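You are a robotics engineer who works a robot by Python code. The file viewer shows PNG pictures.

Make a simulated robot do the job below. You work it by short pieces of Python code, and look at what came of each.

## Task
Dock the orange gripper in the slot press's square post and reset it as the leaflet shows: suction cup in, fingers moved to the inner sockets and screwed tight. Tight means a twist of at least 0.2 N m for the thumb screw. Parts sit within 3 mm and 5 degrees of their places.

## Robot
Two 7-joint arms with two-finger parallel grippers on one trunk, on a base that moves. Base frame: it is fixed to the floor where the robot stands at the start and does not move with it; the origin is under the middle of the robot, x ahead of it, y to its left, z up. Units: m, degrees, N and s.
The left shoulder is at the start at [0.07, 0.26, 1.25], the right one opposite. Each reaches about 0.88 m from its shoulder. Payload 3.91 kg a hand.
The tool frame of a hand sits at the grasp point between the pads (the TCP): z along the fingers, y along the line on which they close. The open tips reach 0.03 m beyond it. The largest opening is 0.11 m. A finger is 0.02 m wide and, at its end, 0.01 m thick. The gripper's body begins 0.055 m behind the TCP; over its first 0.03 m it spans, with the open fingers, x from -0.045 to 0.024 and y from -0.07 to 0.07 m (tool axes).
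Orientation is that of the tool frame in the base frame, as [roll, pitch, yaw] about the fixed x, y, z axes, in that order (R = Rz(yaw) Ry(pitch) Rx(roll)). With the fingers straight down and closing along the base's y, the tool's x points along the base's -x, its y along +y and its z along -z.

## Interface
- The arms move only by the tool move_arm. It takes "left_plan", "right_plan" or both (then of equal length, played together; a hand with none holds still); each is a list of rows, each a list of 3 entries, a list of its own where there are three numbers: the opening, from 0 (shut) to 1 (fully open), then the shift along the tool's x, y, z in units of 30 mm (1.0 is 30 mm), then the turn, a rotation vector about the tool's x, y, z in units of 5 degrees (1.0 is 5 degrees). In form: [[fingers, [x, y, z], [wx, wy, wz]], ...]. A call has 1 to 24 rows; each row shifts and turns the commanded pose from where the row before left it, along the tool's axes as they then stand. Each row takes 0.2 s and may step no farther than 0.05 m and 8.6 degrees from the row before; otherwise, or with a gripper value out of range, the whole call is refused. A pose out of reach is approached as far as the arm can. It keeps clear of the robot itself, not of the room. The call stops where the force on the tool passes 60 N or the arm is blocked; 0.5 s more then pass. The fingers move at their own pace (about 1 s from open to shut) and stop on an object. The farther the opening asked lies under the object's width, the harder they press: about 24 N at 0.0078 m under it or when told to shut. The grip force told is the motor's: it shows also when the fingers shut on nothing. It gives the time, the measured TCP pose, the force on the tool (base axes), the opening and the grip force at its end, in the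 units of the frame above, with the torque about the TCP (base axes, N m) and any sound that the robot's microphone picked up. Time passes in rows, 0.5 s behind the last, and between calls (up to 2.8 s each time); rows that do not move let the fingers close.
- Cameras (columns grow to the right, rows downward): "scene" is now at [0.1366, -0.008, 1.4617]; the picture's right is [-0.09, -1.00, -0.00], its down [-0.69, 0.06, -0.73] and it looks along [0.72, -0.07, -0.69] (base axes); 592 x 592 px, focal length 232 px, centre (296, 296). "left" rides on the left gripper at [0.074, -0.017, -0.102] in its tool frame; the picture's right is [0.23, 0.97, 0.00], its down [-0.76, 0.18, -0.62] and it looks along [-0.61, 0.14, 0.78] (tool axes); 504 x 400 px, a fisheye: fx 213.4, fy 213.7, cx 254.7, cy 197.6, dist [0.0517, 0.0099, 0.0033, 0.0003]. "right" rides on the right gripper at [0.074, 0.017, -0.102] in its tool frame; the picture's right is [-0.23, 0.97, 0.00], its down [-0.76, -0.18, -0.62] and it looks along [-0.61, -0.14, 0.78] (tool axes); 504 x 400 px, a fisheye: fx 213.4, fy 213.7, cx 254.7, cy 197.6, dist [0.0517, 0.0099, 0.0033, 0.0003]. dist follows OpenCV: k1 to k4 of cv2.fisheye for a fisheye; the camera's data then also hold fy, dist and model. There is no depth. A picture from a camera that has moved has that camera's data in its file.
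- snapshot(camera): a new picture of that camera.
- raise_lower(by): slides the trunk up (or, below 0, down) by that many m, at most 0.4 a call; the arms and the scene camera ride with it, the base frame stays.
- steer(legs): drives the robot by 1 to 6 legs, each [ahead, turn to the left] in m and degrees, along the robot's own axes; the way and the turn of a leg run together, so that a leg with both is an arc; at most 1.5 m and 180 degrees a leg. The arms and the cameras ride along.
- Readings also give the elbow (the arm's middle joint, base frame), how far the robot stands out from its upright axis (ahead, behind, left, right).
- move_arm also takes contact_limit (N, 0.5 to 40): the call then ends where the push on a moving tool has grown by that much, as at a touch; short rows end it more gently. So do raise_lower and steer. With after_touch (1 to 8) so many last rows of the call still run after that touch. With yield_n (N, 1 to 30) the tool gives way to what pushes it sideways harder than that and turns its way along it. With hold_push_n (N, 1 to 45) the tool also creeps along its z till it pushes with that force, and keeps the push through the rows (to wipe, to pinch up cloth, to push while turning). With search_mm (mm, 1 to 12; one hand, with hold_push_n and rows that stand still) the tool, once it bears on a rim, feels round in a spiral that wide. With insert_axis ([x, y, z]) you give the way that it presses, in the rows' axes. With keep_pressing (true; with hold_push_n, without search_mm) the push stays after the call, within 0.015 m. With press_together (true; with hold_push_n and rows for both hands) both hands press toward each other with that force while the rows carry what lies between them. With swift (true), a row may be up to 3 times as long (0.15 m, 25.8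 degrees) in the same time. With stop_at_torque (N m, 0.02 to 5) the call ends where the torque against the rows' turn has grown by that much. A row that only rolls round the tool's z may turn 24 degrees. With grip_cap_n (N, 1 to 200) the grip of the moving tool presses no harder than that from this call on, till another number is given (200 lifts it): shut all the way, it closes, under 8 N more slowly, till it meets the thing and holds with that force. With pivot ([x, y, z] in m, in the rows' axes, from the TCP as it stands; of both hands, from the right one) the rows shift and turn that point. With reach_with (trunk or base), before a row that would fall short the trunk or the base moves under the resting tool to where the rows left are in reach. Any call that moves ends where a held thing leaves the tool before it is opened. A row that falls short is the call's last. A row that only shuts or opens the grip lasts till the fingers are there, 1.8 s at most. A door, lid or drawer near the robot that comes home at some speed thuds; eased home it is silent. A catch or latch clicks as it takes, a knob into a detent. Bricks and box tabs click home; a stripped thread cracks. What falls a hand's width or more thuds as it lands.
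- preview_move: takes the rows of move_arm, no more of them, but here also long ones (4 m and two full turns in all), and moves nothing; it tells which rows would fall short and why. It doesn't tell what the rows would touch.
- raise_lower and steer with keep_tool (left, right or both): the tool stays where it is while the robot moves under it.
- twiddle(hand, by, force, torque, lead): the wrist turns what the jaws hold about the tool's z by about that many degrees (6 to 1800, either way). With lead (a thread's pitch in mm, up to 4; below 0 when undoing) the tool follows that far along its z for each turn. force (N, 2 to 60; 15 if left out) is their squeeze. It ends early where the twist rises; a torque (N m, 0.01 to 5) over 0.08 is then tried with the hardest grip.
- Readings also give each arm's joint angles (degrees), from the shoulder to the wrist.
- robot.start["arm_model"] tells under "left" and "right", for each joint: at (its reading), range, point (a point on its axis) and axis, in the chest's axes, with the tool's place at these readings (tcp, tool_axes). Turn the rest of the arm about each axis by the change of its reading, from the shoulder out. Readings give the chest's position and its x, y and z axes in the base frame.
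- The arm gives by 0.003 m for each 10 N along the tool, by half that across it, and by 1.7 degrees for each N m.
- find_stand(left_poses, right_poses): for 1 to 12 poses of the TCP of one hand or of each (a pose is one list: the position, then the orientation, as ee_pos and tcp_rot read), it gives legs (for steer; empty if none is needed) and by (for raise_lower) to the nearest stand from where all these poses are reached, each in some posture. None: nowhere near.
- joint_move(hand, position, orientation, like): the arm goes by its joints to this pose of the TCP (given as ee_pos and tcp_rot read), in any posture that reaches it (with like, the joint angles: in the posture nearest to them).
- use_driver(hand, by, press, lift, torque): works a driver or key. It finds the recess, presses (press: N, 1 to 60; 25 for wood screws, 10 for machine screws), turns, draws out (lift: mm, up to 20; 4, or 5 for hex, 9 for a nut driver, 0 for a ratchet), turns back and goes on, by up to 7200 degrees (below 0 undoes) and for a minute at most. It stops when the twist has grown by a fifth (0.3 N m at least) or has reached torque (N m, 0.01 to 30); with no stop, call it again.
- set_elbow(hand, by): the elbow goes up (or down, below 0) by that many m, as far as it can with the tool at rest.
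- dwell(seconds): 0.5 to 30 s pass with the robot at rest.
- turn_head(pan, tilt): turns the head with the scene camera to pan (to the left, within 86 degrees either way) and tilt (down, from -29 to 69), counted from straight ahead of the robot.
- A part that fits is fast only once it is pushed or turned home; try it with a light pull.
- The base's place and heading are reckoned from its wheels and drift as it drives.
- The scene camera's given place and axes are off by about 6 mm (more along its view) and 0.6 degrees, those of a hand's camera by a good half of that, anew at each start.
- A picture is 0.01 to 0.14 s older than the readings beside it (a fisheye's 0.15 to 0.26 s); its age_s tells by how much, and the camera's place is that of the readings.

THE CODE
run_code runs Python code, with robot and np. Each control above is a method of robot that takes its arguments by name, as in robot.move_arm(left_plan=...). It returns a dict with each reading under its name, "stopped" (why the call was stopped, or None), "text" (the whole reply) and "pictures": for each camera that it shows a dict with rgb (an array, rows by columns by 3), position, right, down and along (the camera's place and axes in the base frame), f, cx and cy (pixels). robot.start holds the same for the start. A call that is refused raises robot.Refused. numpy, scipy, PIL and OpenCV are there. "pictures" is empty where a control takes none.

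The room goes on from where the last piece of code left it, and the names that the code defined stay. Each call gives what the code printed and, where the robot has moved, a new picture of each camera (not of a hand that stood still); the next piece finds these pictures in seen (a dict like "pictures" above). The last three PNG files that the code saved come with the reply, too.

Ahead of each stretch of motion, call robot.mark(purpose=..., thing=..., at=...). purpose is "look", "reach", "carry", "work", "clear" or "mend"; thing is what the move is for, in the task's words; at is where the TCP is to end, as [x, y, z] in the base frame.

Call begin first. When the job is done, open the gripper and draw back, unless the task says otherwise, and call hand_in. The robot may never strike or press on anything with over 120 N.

Request:
begin()

```text
The code runs in /workdir/runs/start0.
t: 0.0
left_ee_pos: [0.3091, 0.0673, 1.2381]
left_tcp_rot: [-179.9, 0.0, -180.0]
left_wrist_force: [0.1, 0.9, -0.4]
left_ft_torque: [-0.02, 0.01, 0.03]
left_width: 0.11
left_gripper_force: 0.0
left_joint angles: [136.1, 14.0, -84.5, 128.8, -69.4, 44.0, -144.4]
left_elbow: [0.3268, 0.3212, 1.5224]
right_ee_pos: [0.3381, -0.1881, 1.254]
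right_tcp_rot: [179.8, 0.1, -180.0]
right_wrist_force: [0.0, 0.1, 0.1]
right_ft_torque: [-0.01, 0.0, 0.02]
right_width: 0.1101
right_gripper_force: 0.1
right_joint angles: [141.9, 32.4, -94.2, 132.9, -74.5, 47.8, -164.3]
right_elbow: [0.2792, -0.4396, 1.5115]
trunk travel left (down, up): [-0.76, 0.18]
robot x, y, heading: [-0.0019, -0.0011, 0.1]
stands out: [0.408, 0.284, 0.391, 0.502]
chest position: [0.0004, 0.001, 1.2507]
chest axes: [[1.0, 0.0, -0.0001], [0.0, 1.0, 0.0001], [0.0001, -0.0001, 1.0]]
head pan, tilt: [-5.2, 43.5]
at 0 s; pictures: scene, right, left
```

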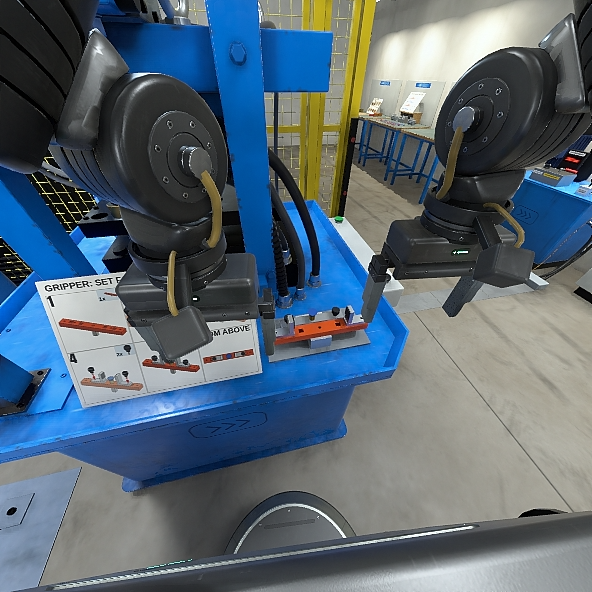

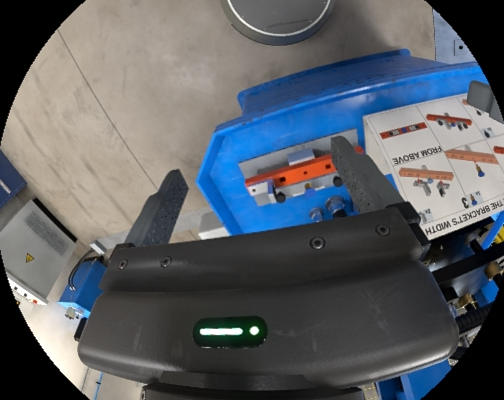

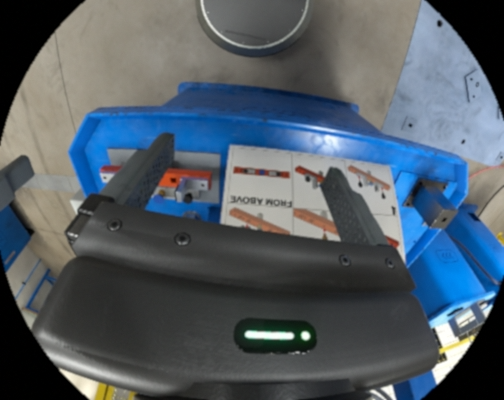

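```python
from PIL import Image
import cv2, json
print(robot.start.keys())
P=robot.start['pictures']
for k,v in P.items():
    print(k,{a:(b if a!='rgb' else b.shape) for a,b in v.items()})
def crop(p,box,s,name,rot=0):
    im=Image.fromarray(p['rgb'] if isinstance(p,dict) else p).crop(box)
    im=im.resize((int(im.width*s),int(im.height*s)),Image.BICUBIC)
    if rot: im=im.rotate(rot,expand=True)
    im.save(name)
crop(P['scene'],(20,250,280,420),4,'a.png')
crop(P['scene'],(250,270,410,380),6,'b.png')
crop(P['right'],(230,80,504,250),4,'c.png',180)
print(robot.start['arm_model'])
```

```text
dict_keys(['stopped', 'text', 't', 'left_ee_pos', 'left_tcp_rot', 'left_wrist_force', 'left_ft_torque', 'left_width', 'left_gripper_force', 'left_joint angles', 'left_elbow', 'right_ee_pos', 'right_tcp_rot', 'right_wrist_force', 'right_ft_torque', 'right_width', 'right_gripper_force', 'right_joint angles', 'right_elbow', 'trunk travel left (down, up)', 'robot x, y, heading', 'stands out', 'chest position', 'chest axes', 'head pan, tilt', 'pictures', 'arm_model'])
scene {'position': array([ 0.1366, -0.008 ,  1.4617]), 'right': array([-9.120e-02, -9.958e-01, -1.000e-04]), 'down': array([-0.6855,  0.0628, -0.7254]), 'along': array([ 0.7224, -0.0661, -0.6883]), 'f': 231.7, 'cx': 296.0, 'cy': 296.0, 'age_s': 0.087, 'rgb': (592, 592, 3)}
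right {'position': array([ 0.2644, -0.1688,  1.3539]), 'right': array([0.2275, 0.9738, 0.0034]), 'down': array([ 0.7602, -0.1798,  0.6244]), 'along': array([ 0.6086, -0.1394, -0.7811]), 'f': 213.4, 'cx': 254.7, 'cy': 197.6, 'fy': 213.7, 'dist': array([0.0517, 0.0099, 0.0033, 0.0003]), 'model': 'fisheye', 'age_s': 0.223, 'rgb': (400, 504, 3)}
left {'position': array([0.2356, 0.0503, 1.3408]), 'right': array([-0.227 ,  0.9739, -0.001 ]), 'down': array([0.7623, 0.1783, 0.6222]), 'along': array([ 0.6061,  0.1405, -0.7828]), 'f': 213.4, 'cx': 254.7, 'cy': 197.6, 'fy': 213.7, 'dist': array([0.0517, 0.0099, 0.0033, 0.0003]), 'model': 'fisheye', 'age_s': 0.229, 'rgb': (400, 504, 3)}
{'left': {'at': [136.13, 13.96, -84.54, 128.84, -69.4, 44.02, -144.42], 'range': [[-66.0, 170.0], [-23.0, 147.0], [-147.0, 147.0], [2.0, 144.0], [-84.0, 84.0], [-115.0, 115.0], [-172.0, 172.0]], 'point': [[0.0698, 0.1879, 0.0001], [0.0698, 0.2602, 0.0001], [0.1462, 0.2876, 0.0795], [0.3273, 0.3216, 0.2723], [0.2653, 0.0989, 0.2352], [0.3091, 0.0675, 0.1795], [0.3091, 0.0675, 0.1245]], 'axis': [[0.0, -1.0, 0.0001], [-0.721, 0.0, 0.6929], [-0.6724, -0.2413, -0.6997], [0.7337, -0.0925, -0.6732], [-0.5851, 0.4179, -0.695], [0.5816, 0.8135, -0.0004], [0.0001, 0.0005, 1.0]], 'slides': [False, False, False, False, False, False, False], 'tcp': [0.3091, 0.0674, -0.0105], 'tool_axes': [[-1.0, -0.0003, 0.0001], [-0.0003, 1.0, -0.0005], [-0.0001, -0.0005, -1.0]]}, 'right': {'at': [141.93, 32.41, -94.25, 132.89, -74.5, 47.78, -164.27], 'range': [[-66.0, 170.0], [-23.0, 147.0], [-147.0, 147.0], [2.0, 144.0], [-84.0, 84.0], [-115.0, 115.0], [-172.0, 172.0]], 'point': [[0.0698, -0.1877, 0.0001], [0.0698, -0.2601, 0.0001], [0.1289, -0.3209, 0.0756], [0.2788, -0.4368, 0.2633], [0.2826, -0.2034, 0.2451], [0.3379, -0.1877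, 0.1931], [0.3381, -0.1876, 0.1381]], 'axis': [[0.0, -1.0, 0.0001], [0.7873, 0.0, -0.6165], [0.5205, -0.5359, 0.6647], [-0.7607, 0.0626, 0.6461], [0.6453, 0.1803, 0.7423], [-0.2708, 0.9626, 0.0016], [0.002, 0.0022, -1.0]], 'slides': [False, False, False, False, False, False, False], 'tcp': [0.3383, -0.1873, 0.0031], 'tool_axes': [[-1.0, 0.0003, -0.002], [0.0002, 1.0, 0.0022], [0.002, 0.0022, -1.0]]}}
at 0 s; pictures: a.png, b.png, c.png
```

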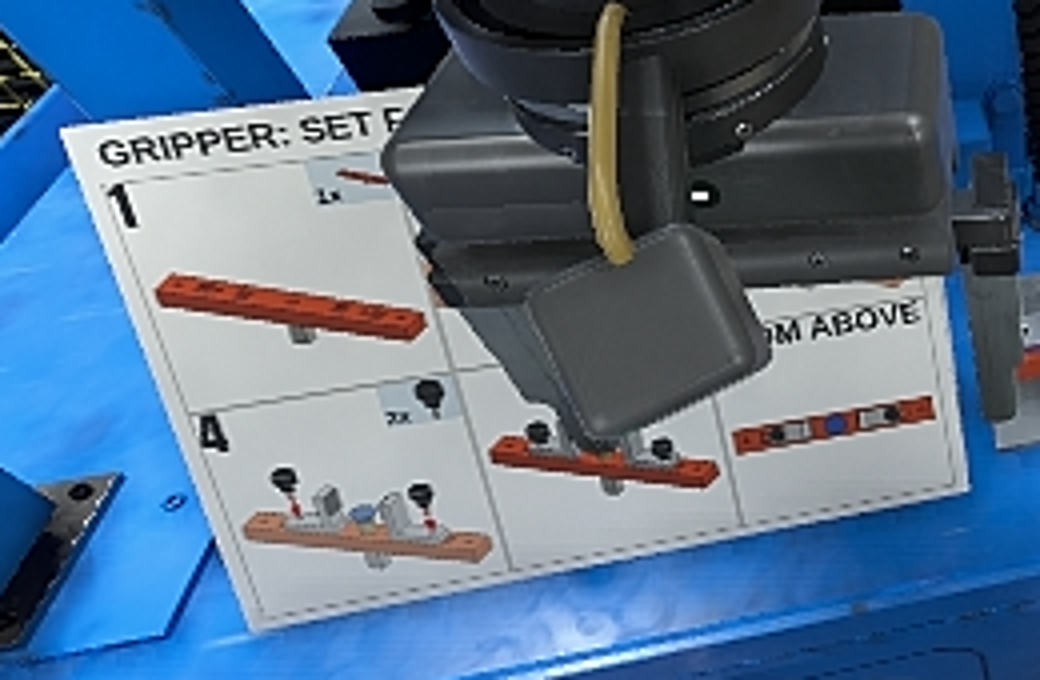

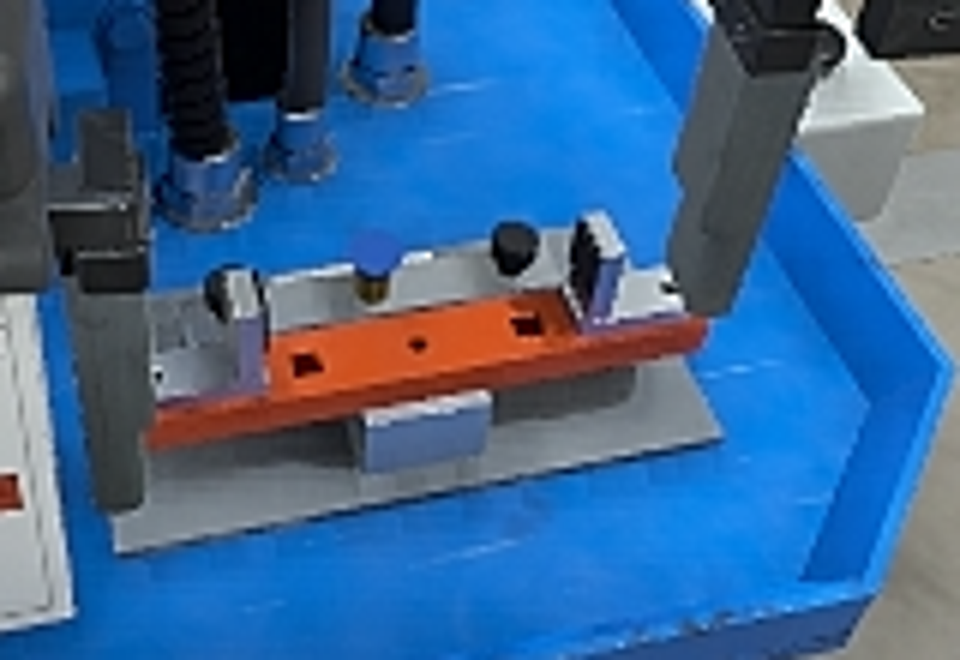

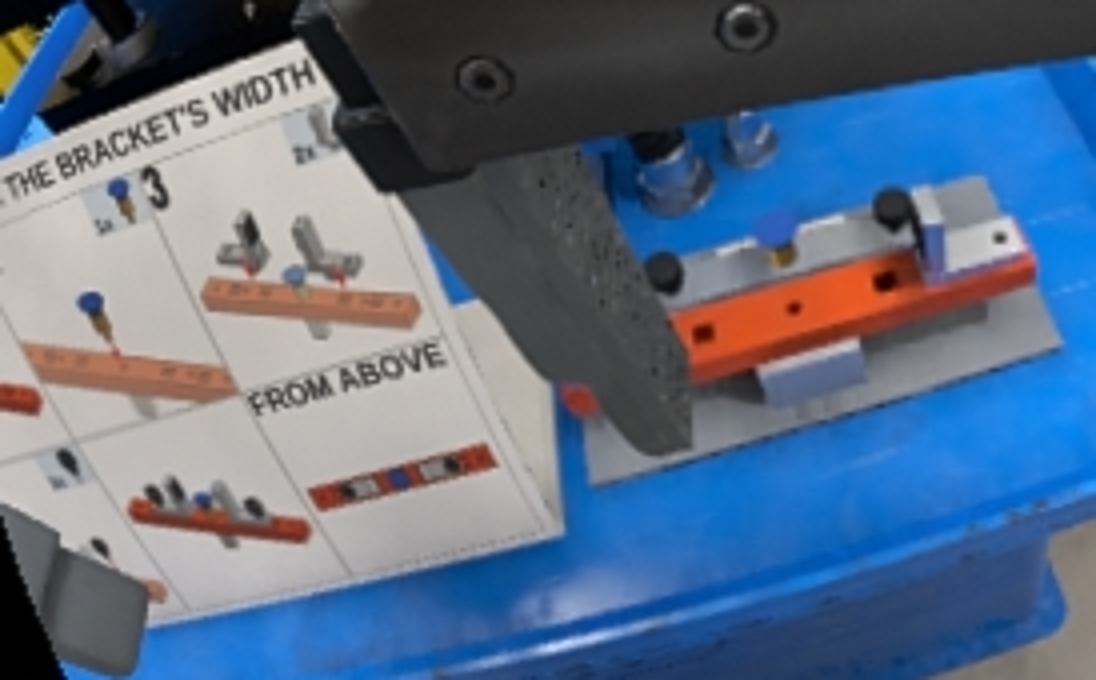

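```python
from scipy.spatial.transform import Rotation as Rot
def camR(p): return np.stack([p['right'],p['down'],p['along']],1)
def ray(p,u,v):
    if p.get('model')=='fisheye':
        K=np.array([[p['f'],0,p['cx']],[0,p['fy'],p['cy']],[0,0,1.]])
        x=(u-p['cx'])/p['f'];y=(v-p['cy'])/p['fy'];rd=np.hypot(x,y);th=rd;k=p['dist']
        for i in range(30):
            th-= (th*(1+k[0]*th**2+k[1]*th**4+k[2]*th**6+k[3]*th**8)-rd)/(1+3*k[0]*th**2+5*k[1]*th**4+7*k[2]*th**6+9*k[3]*th**8)
        d=np.array([np.sin(th)*x/max(rd,1e-9),np.sin(th)*y/max(rd,1e-9),np.cos(th)])
    else:
        d=np.array([(u-p['cx'])/p['f'],(v-p['cy'])/p['f'],1.])
    d=camR(p)@d
    return np.array(p['position']),d/np.linalg.norm(d)
def proj(p,X):
    X=np.asarray(X,float);c=(X-p['position'])@camR(p)
    if p.get('model')=='fisheye':
        r=np.hypot(c[...,0],c[...,1]);th=np.arctan2(r,c[...,2]);k=p['dist']
        td=th*(1+k[0]*th**2+k[1]*th**4+k[2]*th**6+k[3]*th**8)
        return np.stack([p['cx']+p['f']*td*c[...,0]/np.maximum(r,1e-9),p['cy']+p['fy']*td*c[...,1]/np.maximum(r,1e-9)],-1)
    return np.stack([p['cx']+p['f']*c[...,0]/c[...,2],p['cy']+p['f']*c[...,1]/c[...,2]],-1)
def tri(*obs):
    A=np.zeros((3,3));b=np.zeros(3);rs=[]
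    for p,u,v in obs:
        o,d=ray(p,u,v);M=np.eye(3)-np.outer(d,d);A+=M;b+=M@o;rs.append((o,M))
    X=np.linalg.solve(A,b)
    return X.round(4),[round(float(np.linalg.norm(M@(X-o))),4) for o,M in rs]
def onz(p,u,v,z):
    o,d=ray(p,u,v);return o+d*(z-o[2])/d[2]
S,Rr,L=P['scene'],P['right'],P['left']
sc=lambda x,y:(S,250+x/6-.5,270+y/6-.5)
rc=lambda x,y:(Rr,504-x/4-.5,250-y/4-.5)
for n,a,b in [('hole',(418,344),(794,307)),('sockL',(307,363),(703,331)),('sockR',(526,322),(884,280)),('cup',(376,250),(776,228)),('scrR',(514,240),(892,205)),('plateFL',(115,553),(590,487)),('plateFR',(724,438),(1062,347)),('fholeR',(668,288),(1000,238)),('blockTR',(490,393),(860,340)),('leafBR',(75,615),(563,535))]:
    print(n,tri(sc(*a),rc(*b)))
crop(L,(80,120,260,240),6,'a.png',180)
crop(L,(210,130,410,260),5,'b.png',180)
crop(S,(0,0,420,330),2.5,'c.png')
```

```text
hole (array([ 0.5424, -0.1121,  0.9448]), [0.0031, 0.0031])
sockL (array([ 0.5357, -0.0584,  0.9462]), [0.0024, 0.0024])
sockR (array([ 0.5497, -0.1658,  0.9455]), [0.0038, 0.0038])
cup (array([ 0.6165, -0.1035,  0.9294]), [0.0043, 0.0043])
scrR (array([ 0.6273, -0.18  ,  0.918 ]), [0.0044, 0.0044])
plateFL (array([0.4784, 0.035 , 0.8882]), [0.0036, 0.0036])
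plateFR (array([ 0.5135, -0.2651,  0.8891]), [0.0045, 0.0045])
fholeR (array([ 0.5596, -0.2373,  0.9514]), [0.0038, 0.0038])
blockTR (array([ 0.5244, -0.1454,  0.9261]), [0.0037, 0.0037])
leafBR (array([0.4501, 0.0531, 0.8871]), [0.0032, 0.0032])
at 0 s; pictures: a.png, b.png, c.png
```

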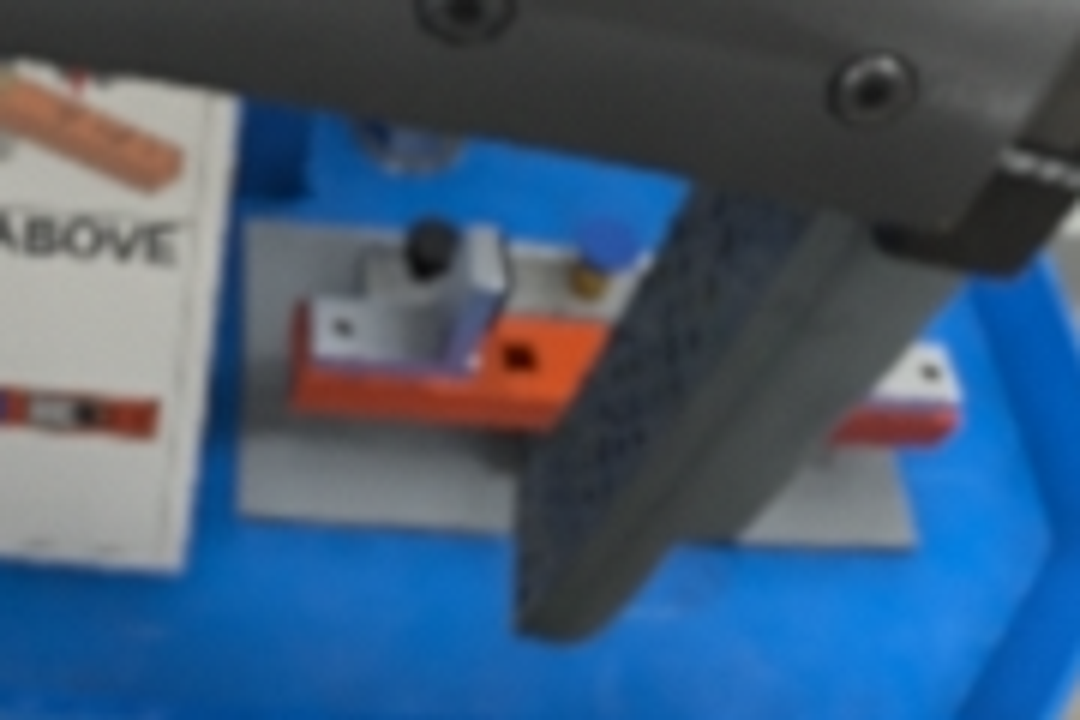

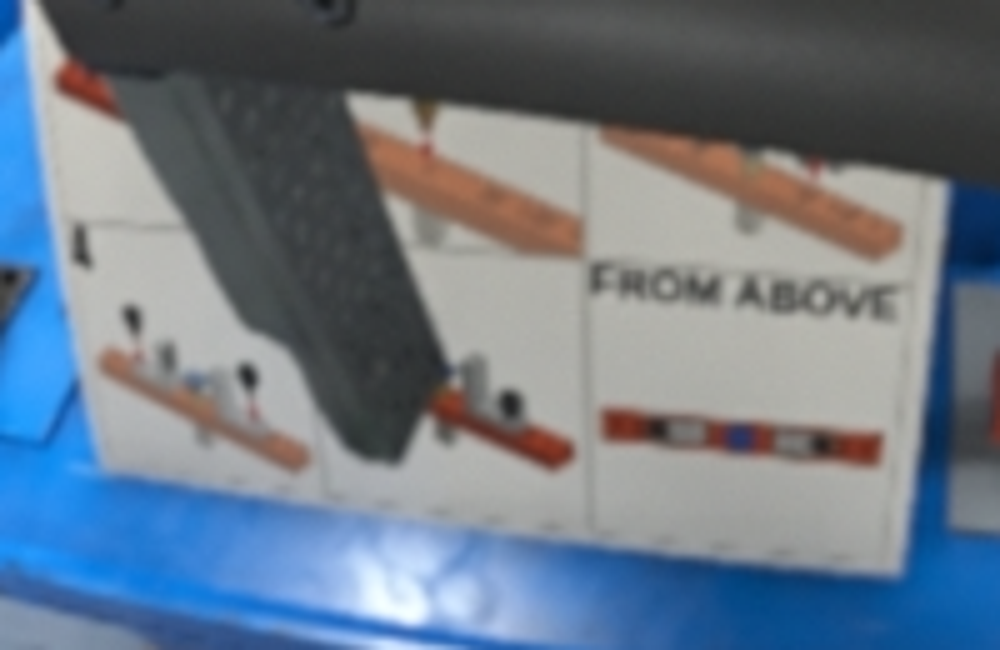

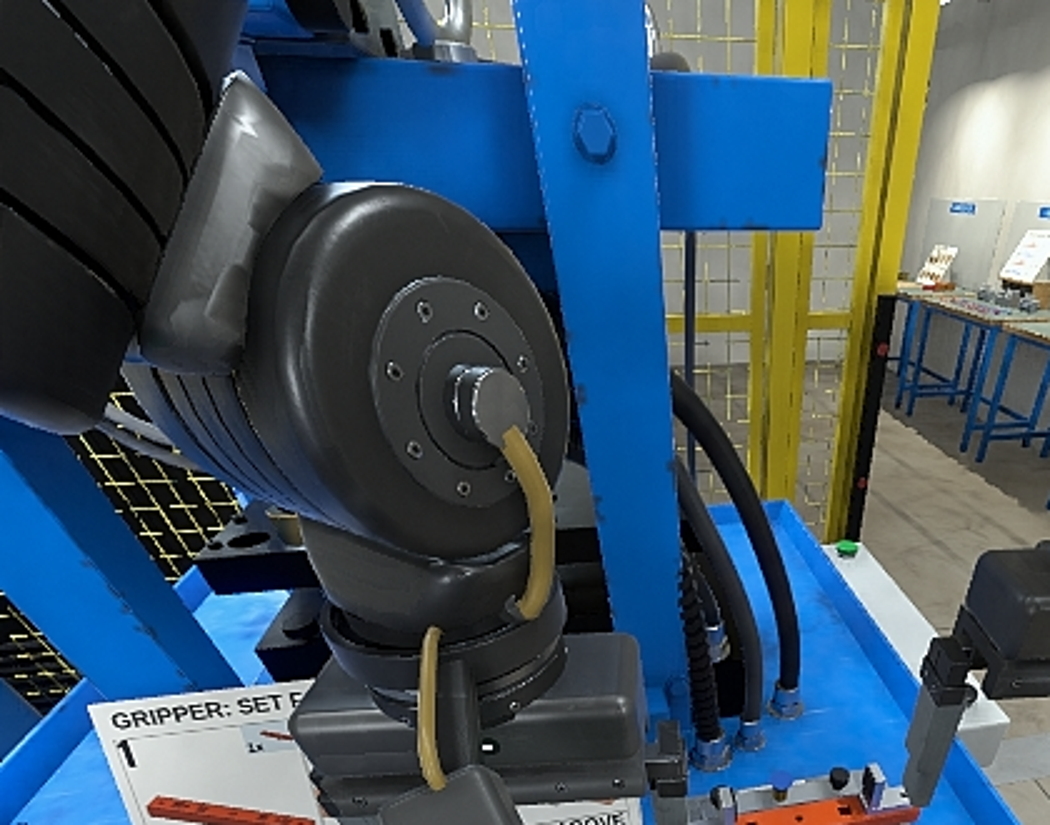

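```python
crop(L,(380,140,504,290),7,'a.png',180)
crop(S,(0,300,120,450),6,'b.png')
def rectify(p,center,fov,name=None,size=900,up=(1,0,0)):
    o=np.array(p['position']);a=np.array(center)-o;a/=np.linalg.norm(a)
    r=np.cross(a,up);r/=np.linalg.norm(r);d=np.cross(a,r)
    f=size/2/np.tan(np.radians(fov/2))
    uu,vv=np.meshgrid(np.arange(size),np.arange(size))
    X=o+a+((uu-size/2)/f)[...,None]*r+((vv-size/2)/f)[...,None]*d
    m=proj(p,X).astype(np.float32)
    im=cv2.remap(p['rgb'],m[...,0],m[...,1],cv2.INTER_CUBIC)
    if name: Image.fromarray(im).save(name)
    return dict(rgb=im,position=o,right=r,down=d,along=a,f=f,cx=size/2,cy=size/2)
print(onz(L,445,217,1.0),onz(L,425,190,0.89),onz(S,40,373,0.89),onz(S,20,410,0.89))
_=rectify(L,[0.45,0.4,0.95],80,'c.png')
```

```text
[0.44369795 0.6647713  1.        ] [0.43154612 0.6505838  0.89      ] [0.50287519 0.64106261 0.89      ] [0.4067041  0.62163214 0.89      ]
at 0 s; pictures: a.png, b.png, c.png
```

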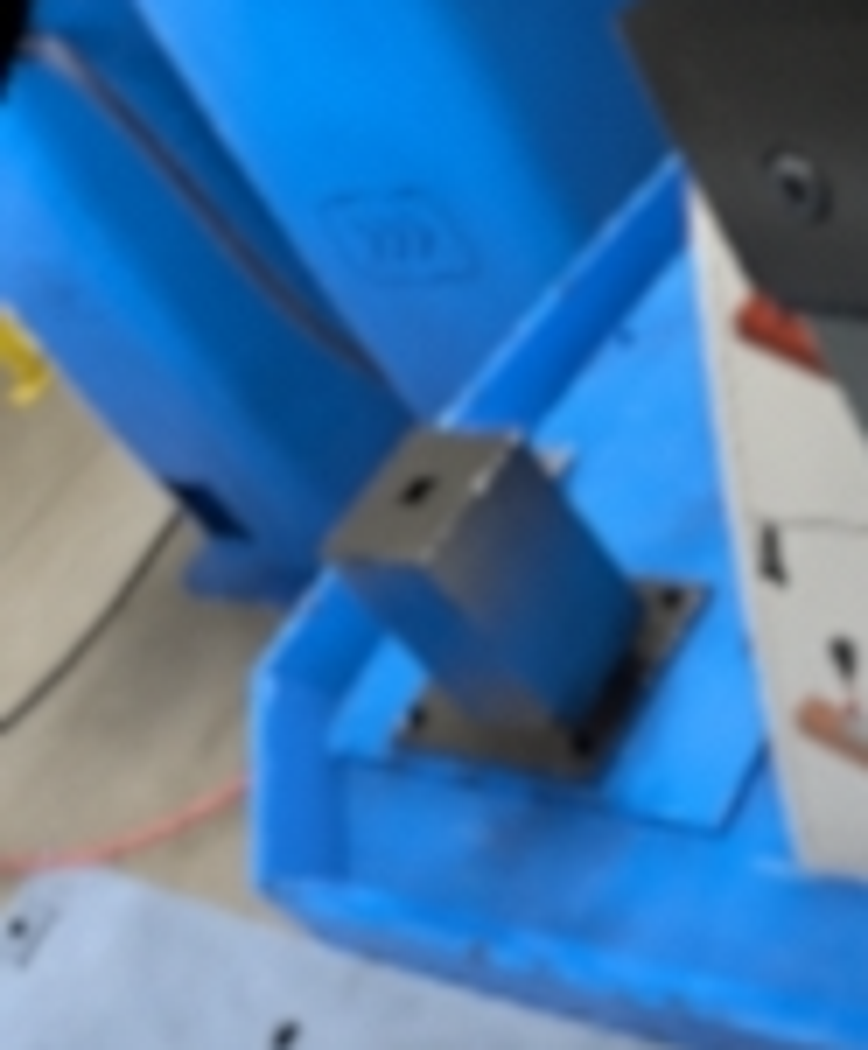

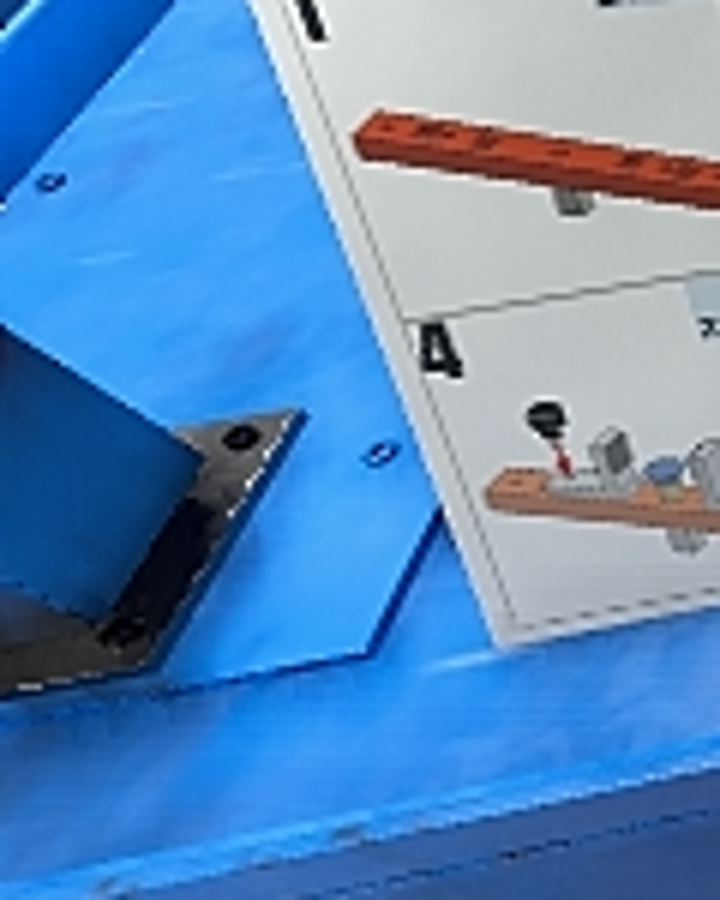

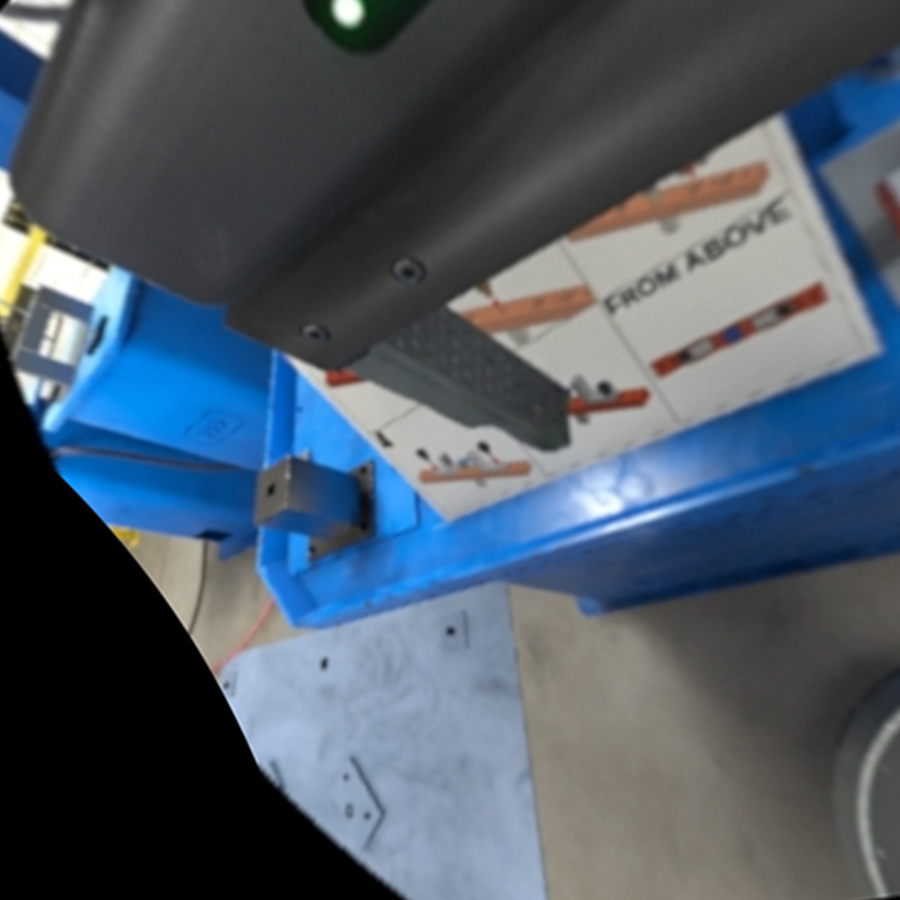

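```python
robot.mark(purpose="look",thing="slot press's square post",at=[0.3091,0.0673,1.2381])
r=robot.turn_head(pan=27,tilt=42)
print(r['text'])
S1=robot.snapshot(camera='scene')['pictures']['scene']
print({a:b for a,b in S1.items() if a!='rgb'})
c=proj(S1,[0.45,0.68,0.96]);print(c)
crop(S1,(int(c[0])-70,int(c[1])-70,int(c[0])+70,int(c[1])+70),7,'a.png')
```

```text
t: 1.4
left_ee_pos: [0.3091, 0.0673, 1.2381]
left_tcp_rot: [-179.9, 0.0, -180.0]
left_wrist_force: [0.4, -0.4, -0.1]
left_ft_torque: [-0.02, -0.01, 0.0]
left_width: 0.11
left_gripper_force: 0.0
left_joint angles: [136.1, 14.0, -84.5, 128.8, -69.4, 44.0, -144.4]
left_elbow: [0.3268, 0.3212, 1.5224]
right_ee_pos: [0.3381, -0.1881, 1.254]
right_tcp_rot: [179.8, 0.1, -180.0]
right_wrist_force: [0.8, 0.2, 0.2]
right_ft_torque: [-0.04, -0.04, 0.01]
right_width: 0.1101
right_gripper_force: 0.1
right_joint angles: [141.9, 32.4, -94.2, 132.9, -74.5, 47.8, -164.3]
right_elbow: [0.2792, -0.4396, 1.5115]
trunk travel left (down, up): [-0.76, 0.18]
robot x, y, heading: [-0.0019, -0.0011, 0.1]
stands out: [0.408, 0.284, 0.391, 0.502]
chest position: [0.0004, 0.001, 1.2507]
chest axes: [[1.0, 0.0, -0.0002], [0.0, 1.0, 0.0001], [0.0002, -0.0001, 1.0]]
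head pan, tilt: [27.0, 42.0]
{'position': array([0.1286, 0.0398, 1.464 ]), 'right': array([ 4.542e-01, -8.909e-01, -1.000e-04]), 'down': array([-0.5965, -0.304 , -0.7428]), 'along': array([ 0.6617,  0.3375, -0.6695]), 'f': 231.7, 'cx': 296.0, 'cy': 296.0, 'age_s': 0.094}
[167.67811802 292.3816961 ]
at 1 s; pictures: scene, a.png
```

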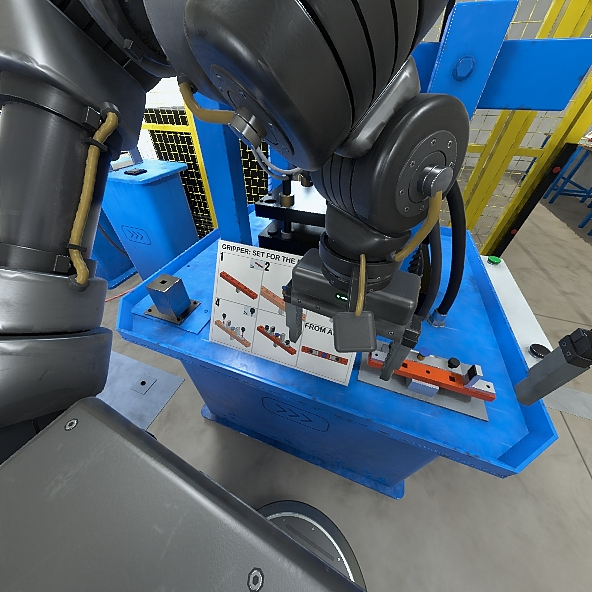

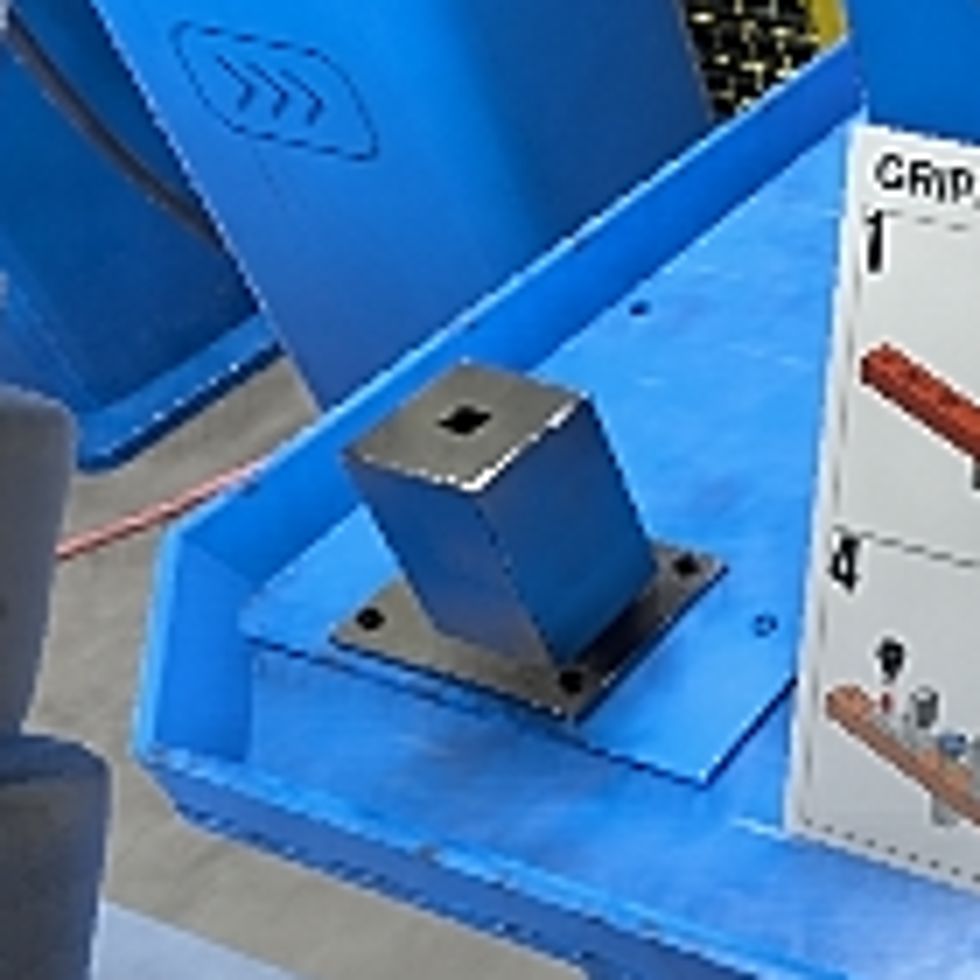

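```python
def avg(cam,n=6):
    ps=[robot.snapshot(camera=cam)['pictures'][cam] for i in range(n)]
    p=dict(ps[-1]);p['rgb']=np.mean([q['rgb'].astype(float) for q in ps],0).round().astype(np.uint8);return p
S1=avg('scene');L0=avg('left');R0=avg('right')
s1=lambda x,y:(S1,97+x/7-.5,222+y/7-.5)
lc=lambda x,y:(L,504-x/7-.5,290-y/7-.5)
for n,a,b in [('hole',(464,418),(417,490)),('FL',(343,455),(326,555)),('FR',(478,488),(430,564)),('BR',(590,396),(524,434)),('BL',(465,363),(420,428)),('boltFR',(571,681),(581,742)),('boltBR',(686,565),(669,599)),('boltFL',(370,618),(414,719))]:
    print(n,tri(s1(*a),lc(*b)),onz(*s1(*a),1.0).round(4),onz(*s1(*a),.9).round(4))
print('leaf TL',tri((S1,97+852/7,222+122/7),(S,20+62/4,250+128/4),lc(690,190)))
print('leaf BL',tri((S1,97+785/7,222+835/7),(S,20+250/4,250+632/4),lc(798,868)))
crop(S1,(350,320,510,430),6,'a.png')
crop(S1,(200,230,370,395),6,'b.png')
_=rectify(R0,[0.55,-0.11,0.94],40,'c.png')
```

```text
hole (array([0.4755, 0.7299, 0.9685]), [0.0021, 0.0021]) [0.4558 0.6881 1.    ] [0.5263 0.8278 0.9   ]
FL (array([0.4305, 0.7599, 0.9668]), [0.0021, 0.0021]) [0.4126 0.7141 1.    ] [0.4738 0.8595 0.9   ]
FR (array([0.442 , 0.6814, 0.9669]), [0.0029, 0.0029]) [0.4243 0.6416 1.    ] [0.488  0.7713 0.9   ]
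BR (array([0.5223, 0.6981, 0.9621]), [0.0012, 0.0012]) [0.4941 0.6494 1.    ] [0.5728 0.7808 0.9   ]
BL (array([0.5105, 0.772 , 0.9662]), [0.0009, 0.0009]) [0.4855 0.723  1.    ] [0.5625 0.8703 0.9   ]
boltFR (array([0.4366, 0.6731, 0.8436]), [0.0026, 0.0026]) [0.361  0.5154 1.    ] [0.4111 0.6179 0.9   ]
boltBR (array([0.5308, 0.6906, 0.8377]), [0.0032, 0.0032]) [0.4293 0.5242 1.    ] [0.4941 0.6285 0.9   ]
boltFL (array([0.417 , 0.7978, 0.8479]), [0.004, 0.004]) [0.3489 0.6141 1.    ] [0.3963 0.7379 0.9   ]
leaf TL (array([0.5551, 0.5063, 1.127 ]), [0.0161, 0.0193, 0.0354])
leaf BL (array([0.4092, 0.4976, 0.8563]), [0.0012, 0.0067, 0.0055])
at 1 s; pictures: a.png, b.png, c.png
```

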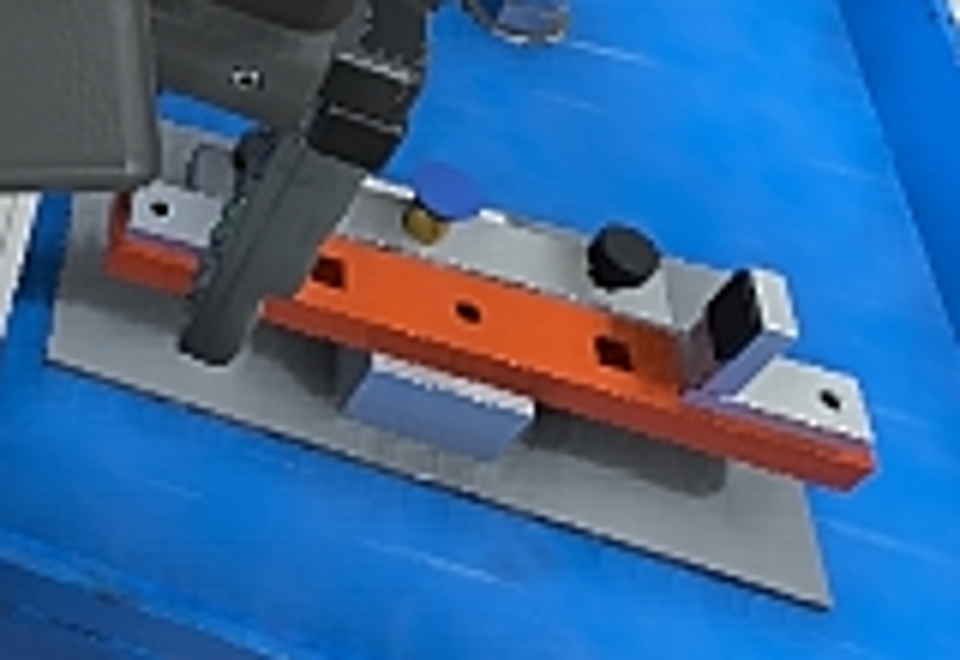

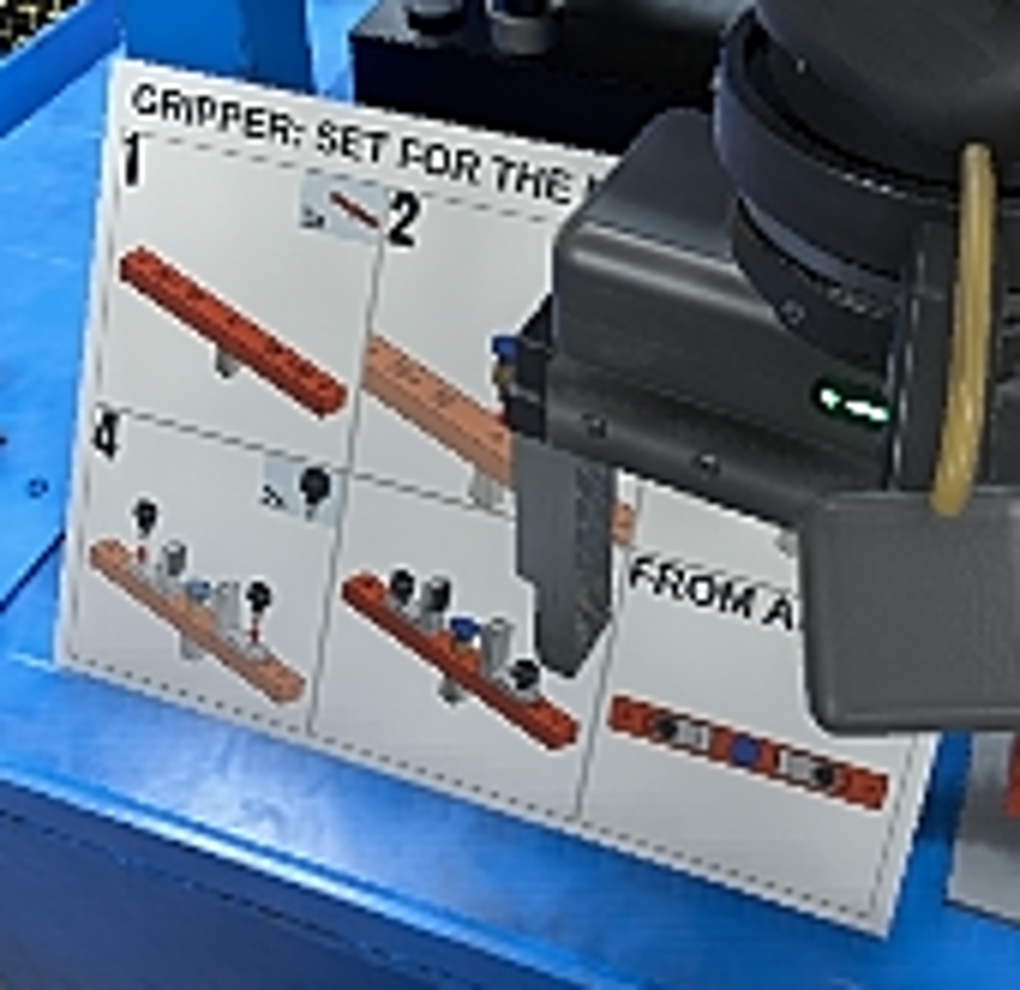

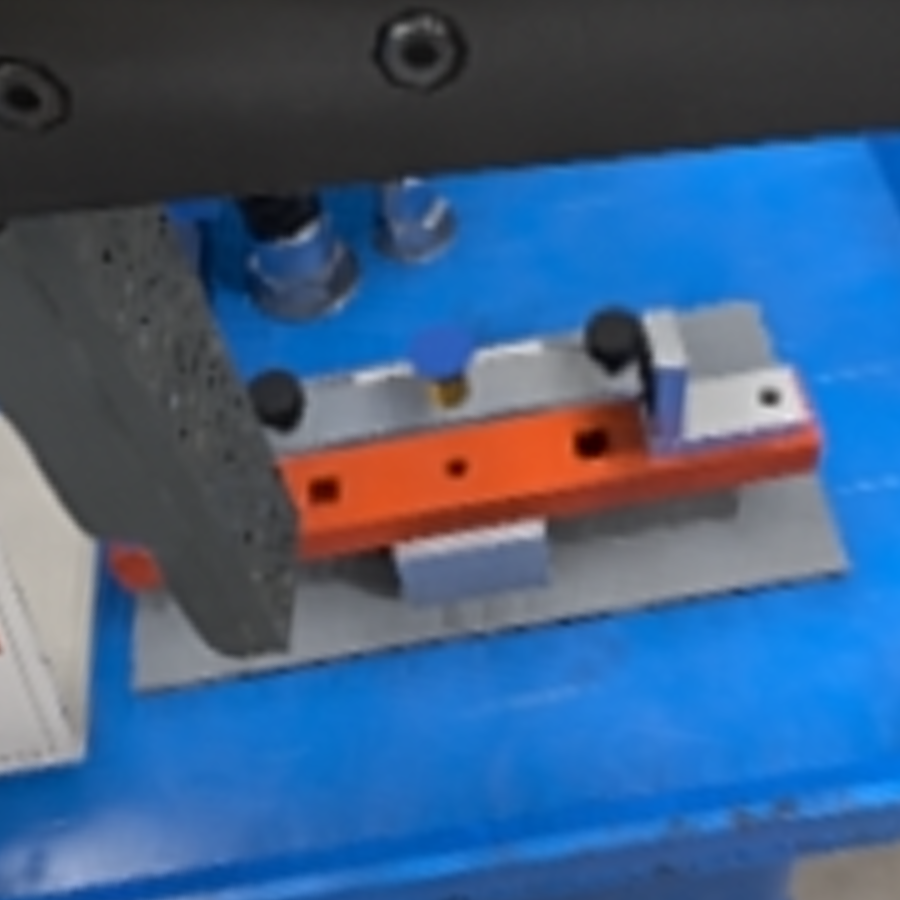

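```python
from scipy.optimize import least_squares
PIC={'S':(S,'scene'),'S1':(S1,'scene'),'R0':(R0,'right'),'L0':(L0,'left')}
OBS=[]
def add(pic,f,d):
    for n,(x,y) in d.items():
        _,u,v=f(x,y);OBS.append((pic,n,u,v))
add('S',sc,dict(hole=(418,344),sockL=(307,363),sockR=(526,322),cup=(376,250),plateFL=(115,553),plateFR=(724,438),fholeR=(668,288),fholeL=(157,377),blockTR=(490,393),leafBR=(75,615)))
add('R0',rc,dict(hole=(794,307),sockL=(703,331),sockR=(884,280),cup=(776,228),plateFL=(590,487),plateFR=(1062,347),fholeR=(1000,238),blockTR=(860,340),leafBR=(563,535)))
add('S1',lambda x,y:(0,350+x/6-.5,320+y/6-.5),dict(hole=(468,312),sockL=(329,271),sockR=(613,352),cup=(447,189),plateFL=(47,358),plateFR=(830,606),fholeR=(830,399),fholeL=(159,208),blockTR=(533,402)))
add('L0',lambda x,y:(0,260-x/6-.5,240-y/6-.5),dict(sockL=(518,356),cup=(607,243),plateFL=(238,517),plateFR=(917,548),fholeR=(930,372),fholeL=(344,327),leafBR=(184,573)))
add('S1',s1,dict(phole=(464,418),pFL=(343,455),pFR=(478,488),pBR=(590,396),pBL=(465,363),boltFR=(571,681),boltBR=(686,565),boltFL=(370,618),leafTL=(852,122),leafBL=(785,835),bpFR=(705,780),bpb1=(765,625),bpb2=(640,308)))
add('L0',lc,dict(phole=(417,490),pFL=(326,555),pFR=(430,564),pBR=(524,434),pBL=(420,428),boltFR=(581,742),boltBR=(669,599),boltFL=(414,719),leafBL=(798,868),bpFR=(720,828),bpb2=(625,336)))
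add('S',lambda x,y:(0,x/6-.5,300+y/6-.5),dict(boltFR=(122,632),boltBR=(240,437),leafBL=(500,648),bpFR=(368,652),bpb1=(379,454),bpb2=(50,182)))
add('S',lambda x,y:(0,20+x/4-.5,250+y/4-.5),dict(leafTL=(62,128),leafdot=(836,424)))
add('S1',lambda x,y:(0,200+x/6-.5,230+y/6-.5),dict(leafBR=(885,938),leafdot=(745,751)))
add('R0',rc,dict(leafdot=(399,477)))
add('L0',lambda x,y:(0,410-x/5-.5,260-y/5-.5),dict(leafdot=(739,436)))
CAL={'scene':np.zeros(6),'left':np.zeros(6),'right':np.zeros(6)}
def corr(p,cam,c=None):
    c=CAL[cam] if c is None else c
    R=camR(p);U,_,Vt=np.linalg.svd(R);R=U@Vt
    q=dict(p);q['position']=np.array(p['position'])+R@c[:3];R2=R@Rot.from_rotvec(c[3:]).as_matrix()
    q['right'],q['down'],q['along']=R2.T
    return q
names=sorted({o[1] for o in OBS})
X0={n:tri(*[(PIC[o[0]][0],o[2],o[3]) for o in OBS if o[1]==n])[0] for n in names}
def res(x):
    cal=dict(zip(['scene','left','right'],x[:18].reshape(3,6)));X=dict(zip(names,x[18:].reshape(-1,3)))
    pc={k:corr(p,c,cal[c]) for k,(p,c) in PIC.items()}
    r=[(proj(pc[k],X[n])-[u,v])/0.4 for k,n,u,v in OBS]
    r.append(cal['scene']/np.array([.004,.004,.007,.007,.007,.007]))
    for c in('left','right'): r.append(cal[c]/np.array([.002,.002,.004,.004,.004,.004]))
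    for g in(['hole','sockL','sockR'],['fholeL','fholeR'],['plateFL','plateFR'],['phole','pFL','pFR','pBL','pBR'],['boltFR','boltBR','boltFL'],['leafBL','leafBR'],['bpFR','bpb1','bpb2']):
        z=np.array([X[n][2] for n in g]);r.append((z-z.mean())/0.0005)
    r.append([(X['plateFL'][2]-X['leafBR'][2]-0.002)/0.003])
    return np.concatenate(r)
sol=least_squares(res,np.concatenate([np.zeros(18)]+[X0[n] for n in names]),loss='soft_l1')
print(sol.cost,sol.x[:18].reshape(3,6).round(4))
XX=dict(zip(names,sol.x[18:].reshape(-1,3)))
for n in names: print(n,XX[n].round(4))
CAL=dict(zip(['scene','left','right'],sol.x[:18].reshape(3,6)))
```

```text
13.981571294768166 [[ 0.0007  0.0023  0.0003 -0.0024  0.0136  0.    ]
 [ 0.0013  0.0004  0.0012 -0.0005  0.0038  0.004 ]
 [-0.0006 -0.     -0.0027 -0.0012 -0.     -0.0031]]
blockTR [ 0.5093 -0.148   0.9449]
boltBR [0.4858 0.5964 0.9149]
boltFL [0.3918 0.7003 0.9149]
boltFR [0.4063 0.5867 0.9149]
bpFR [0.3976 0.5056 0.8983]
bpb1 [0.4828 0.5508 0.8983]
bpb2 [0.6532 0.8031 0.8983]
cup [ 0.594  -0.1081  0.952 ]
fholeL [0.509  0.003  0.9763]
fholeR [ 0.5375 -0.2346  0.9763]
hole [ 0.5245 -0.1162  0.9653]
leafBL [0.3901 0.4505 0.905 ]
leafBR [0.4386 0.0431 0.9049]
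leafTL [0.5593 0.4935 1.1427]
leafdot [0.462  0.1211 0.9586]
pBL [0.4749 0.681  1.0162]
pBR [0.4823 0.6109 1.0162]
pFL [0.4049 0.672  1.0162]
pFR [0.4147 0.6028 1.0162]
phole [0.4453 0.6474 1.0162]
plateFL [0.4654 0.0256 0.907 ]
plateFR [ 0.5002 -0.2645  0.907 ]
sockL [ 0.5188 -0.0646  0.9653]
sockR [ 0.5316 -0.1676  0.9653]
at 1 s; pictures: none, as the robot has not moved
```

```python
def Rdown(h):  # tool down, tool x heading h (deg)
    c,s=np.cos(np.radians(h)),np.sin(np.radians(h));x=np.array([c,s,0]);z=np.array([0,0,-1.]);return np.stack([x,np.cross(z,x),z],1)
def rpy(R): return Rot.from_matrix(R).as_euler('xyz',degrees=True)
def Rof(r): return Rot.from_euler('xyz',r,degrees=True).as_matrix()
def pose(p,h): return [float(a) for a in list(p)+list(rpy(Rdown(h)))]
poses=[pose(p,-83.2) for p in [(0.527,-0.116,0.97),(0.605,-0.178,0.96),(0.605,-0.178,1.06),(0.587,-0.035,0.96),(0.445,0.65,1.04),(0.432,0.75,1.07),(0.432,0.75,1.15),(0.42,0.3,1.15)]]
print(robot.find_stand(left_poses=poses))
print(robot.find_stand(left_poses=poses[4:]))
print(robot.find_stand(left_poses=poses[:1]))
Sc=corr(S,'scene');S1c=corr(S1,'scene')
print('col foot',onz(Sc,268,305,0.9),'hose',onz(Sc,284,302,.9),onz(Sc,300,297,.9),onz(Sc,314,283,.9))
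print('edge',onz(Sc,200,407,.9),onz(Sc,392,368,.9),onz(Sc,0,450,.9))
print('plinth',onz(Sc,345,435,0.0),onz(Sc,125,492,0.0))
print('bolt col',tri((Sc,238,54),(S1c,463,68)),'beam end',tri((Sc,261,29),(S1c,505,39)))
print('base front',[onz(Sc,292,492,z) for z in(0.1,0.2,0.3)])
```

```text
{'stopped': None, 'text': 'legs: [[0.075, 0.0], [0.0, -15.0]]\nby: -0.1', 'legs': [[0.075, 0.0], [0.0, -15.0]], 'by': -0.1, 'pictures': {}}
{'stopped': None, 'text': 'legs: [[0.0, -90.0], [-0.075, 0.0], [0.0, 90.0]]\nby: 0.0', 'legs': [[0.0, -90.0], [-0.075, 0.0], [0.0, 90.0]], 'by': 0.0, 'pictures': {}}
{'stopped': None, 'text': 'legs: [[0.075, 0.0]]\nby: 0.0', 'legs': [[0.075, 0.0]], 'by': 0.0, 'pictures': {}}
col foot [0.6839123  0.02505142 0.9       ] hose [ 0.69317678 -0.02934966  0.9       ] [ 0.71261568 -0.0864395   0.9       ] [ 0.78261569 -0.14692338  0.9       ]
edge [0.36763318 0.18667824 0.9       ] [ 0.42033347 -0.29868252  0.9       ] [0.32055926 0.57516904 0.9       ]
plinth [ 0.50700765 -0.33645363  0.        ] [0.37233741 0.78105179 0.        ]
bolt col (array([0.6945, 0.0311, 1.4848]), [0.0006, 0.0006]) beam end (array([ 0.6992, -0.0093,  1.5136]), [0.001, 0.001])
base front [array([ 0.28122862, -0.0179553 ,  0.1       ]), array([ 0.27048659, -0.01726715,  0.2       ]), array([ 0.25974456, -0.016579  ,  0.3       ])]
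at 1 s; pictures: scene
```

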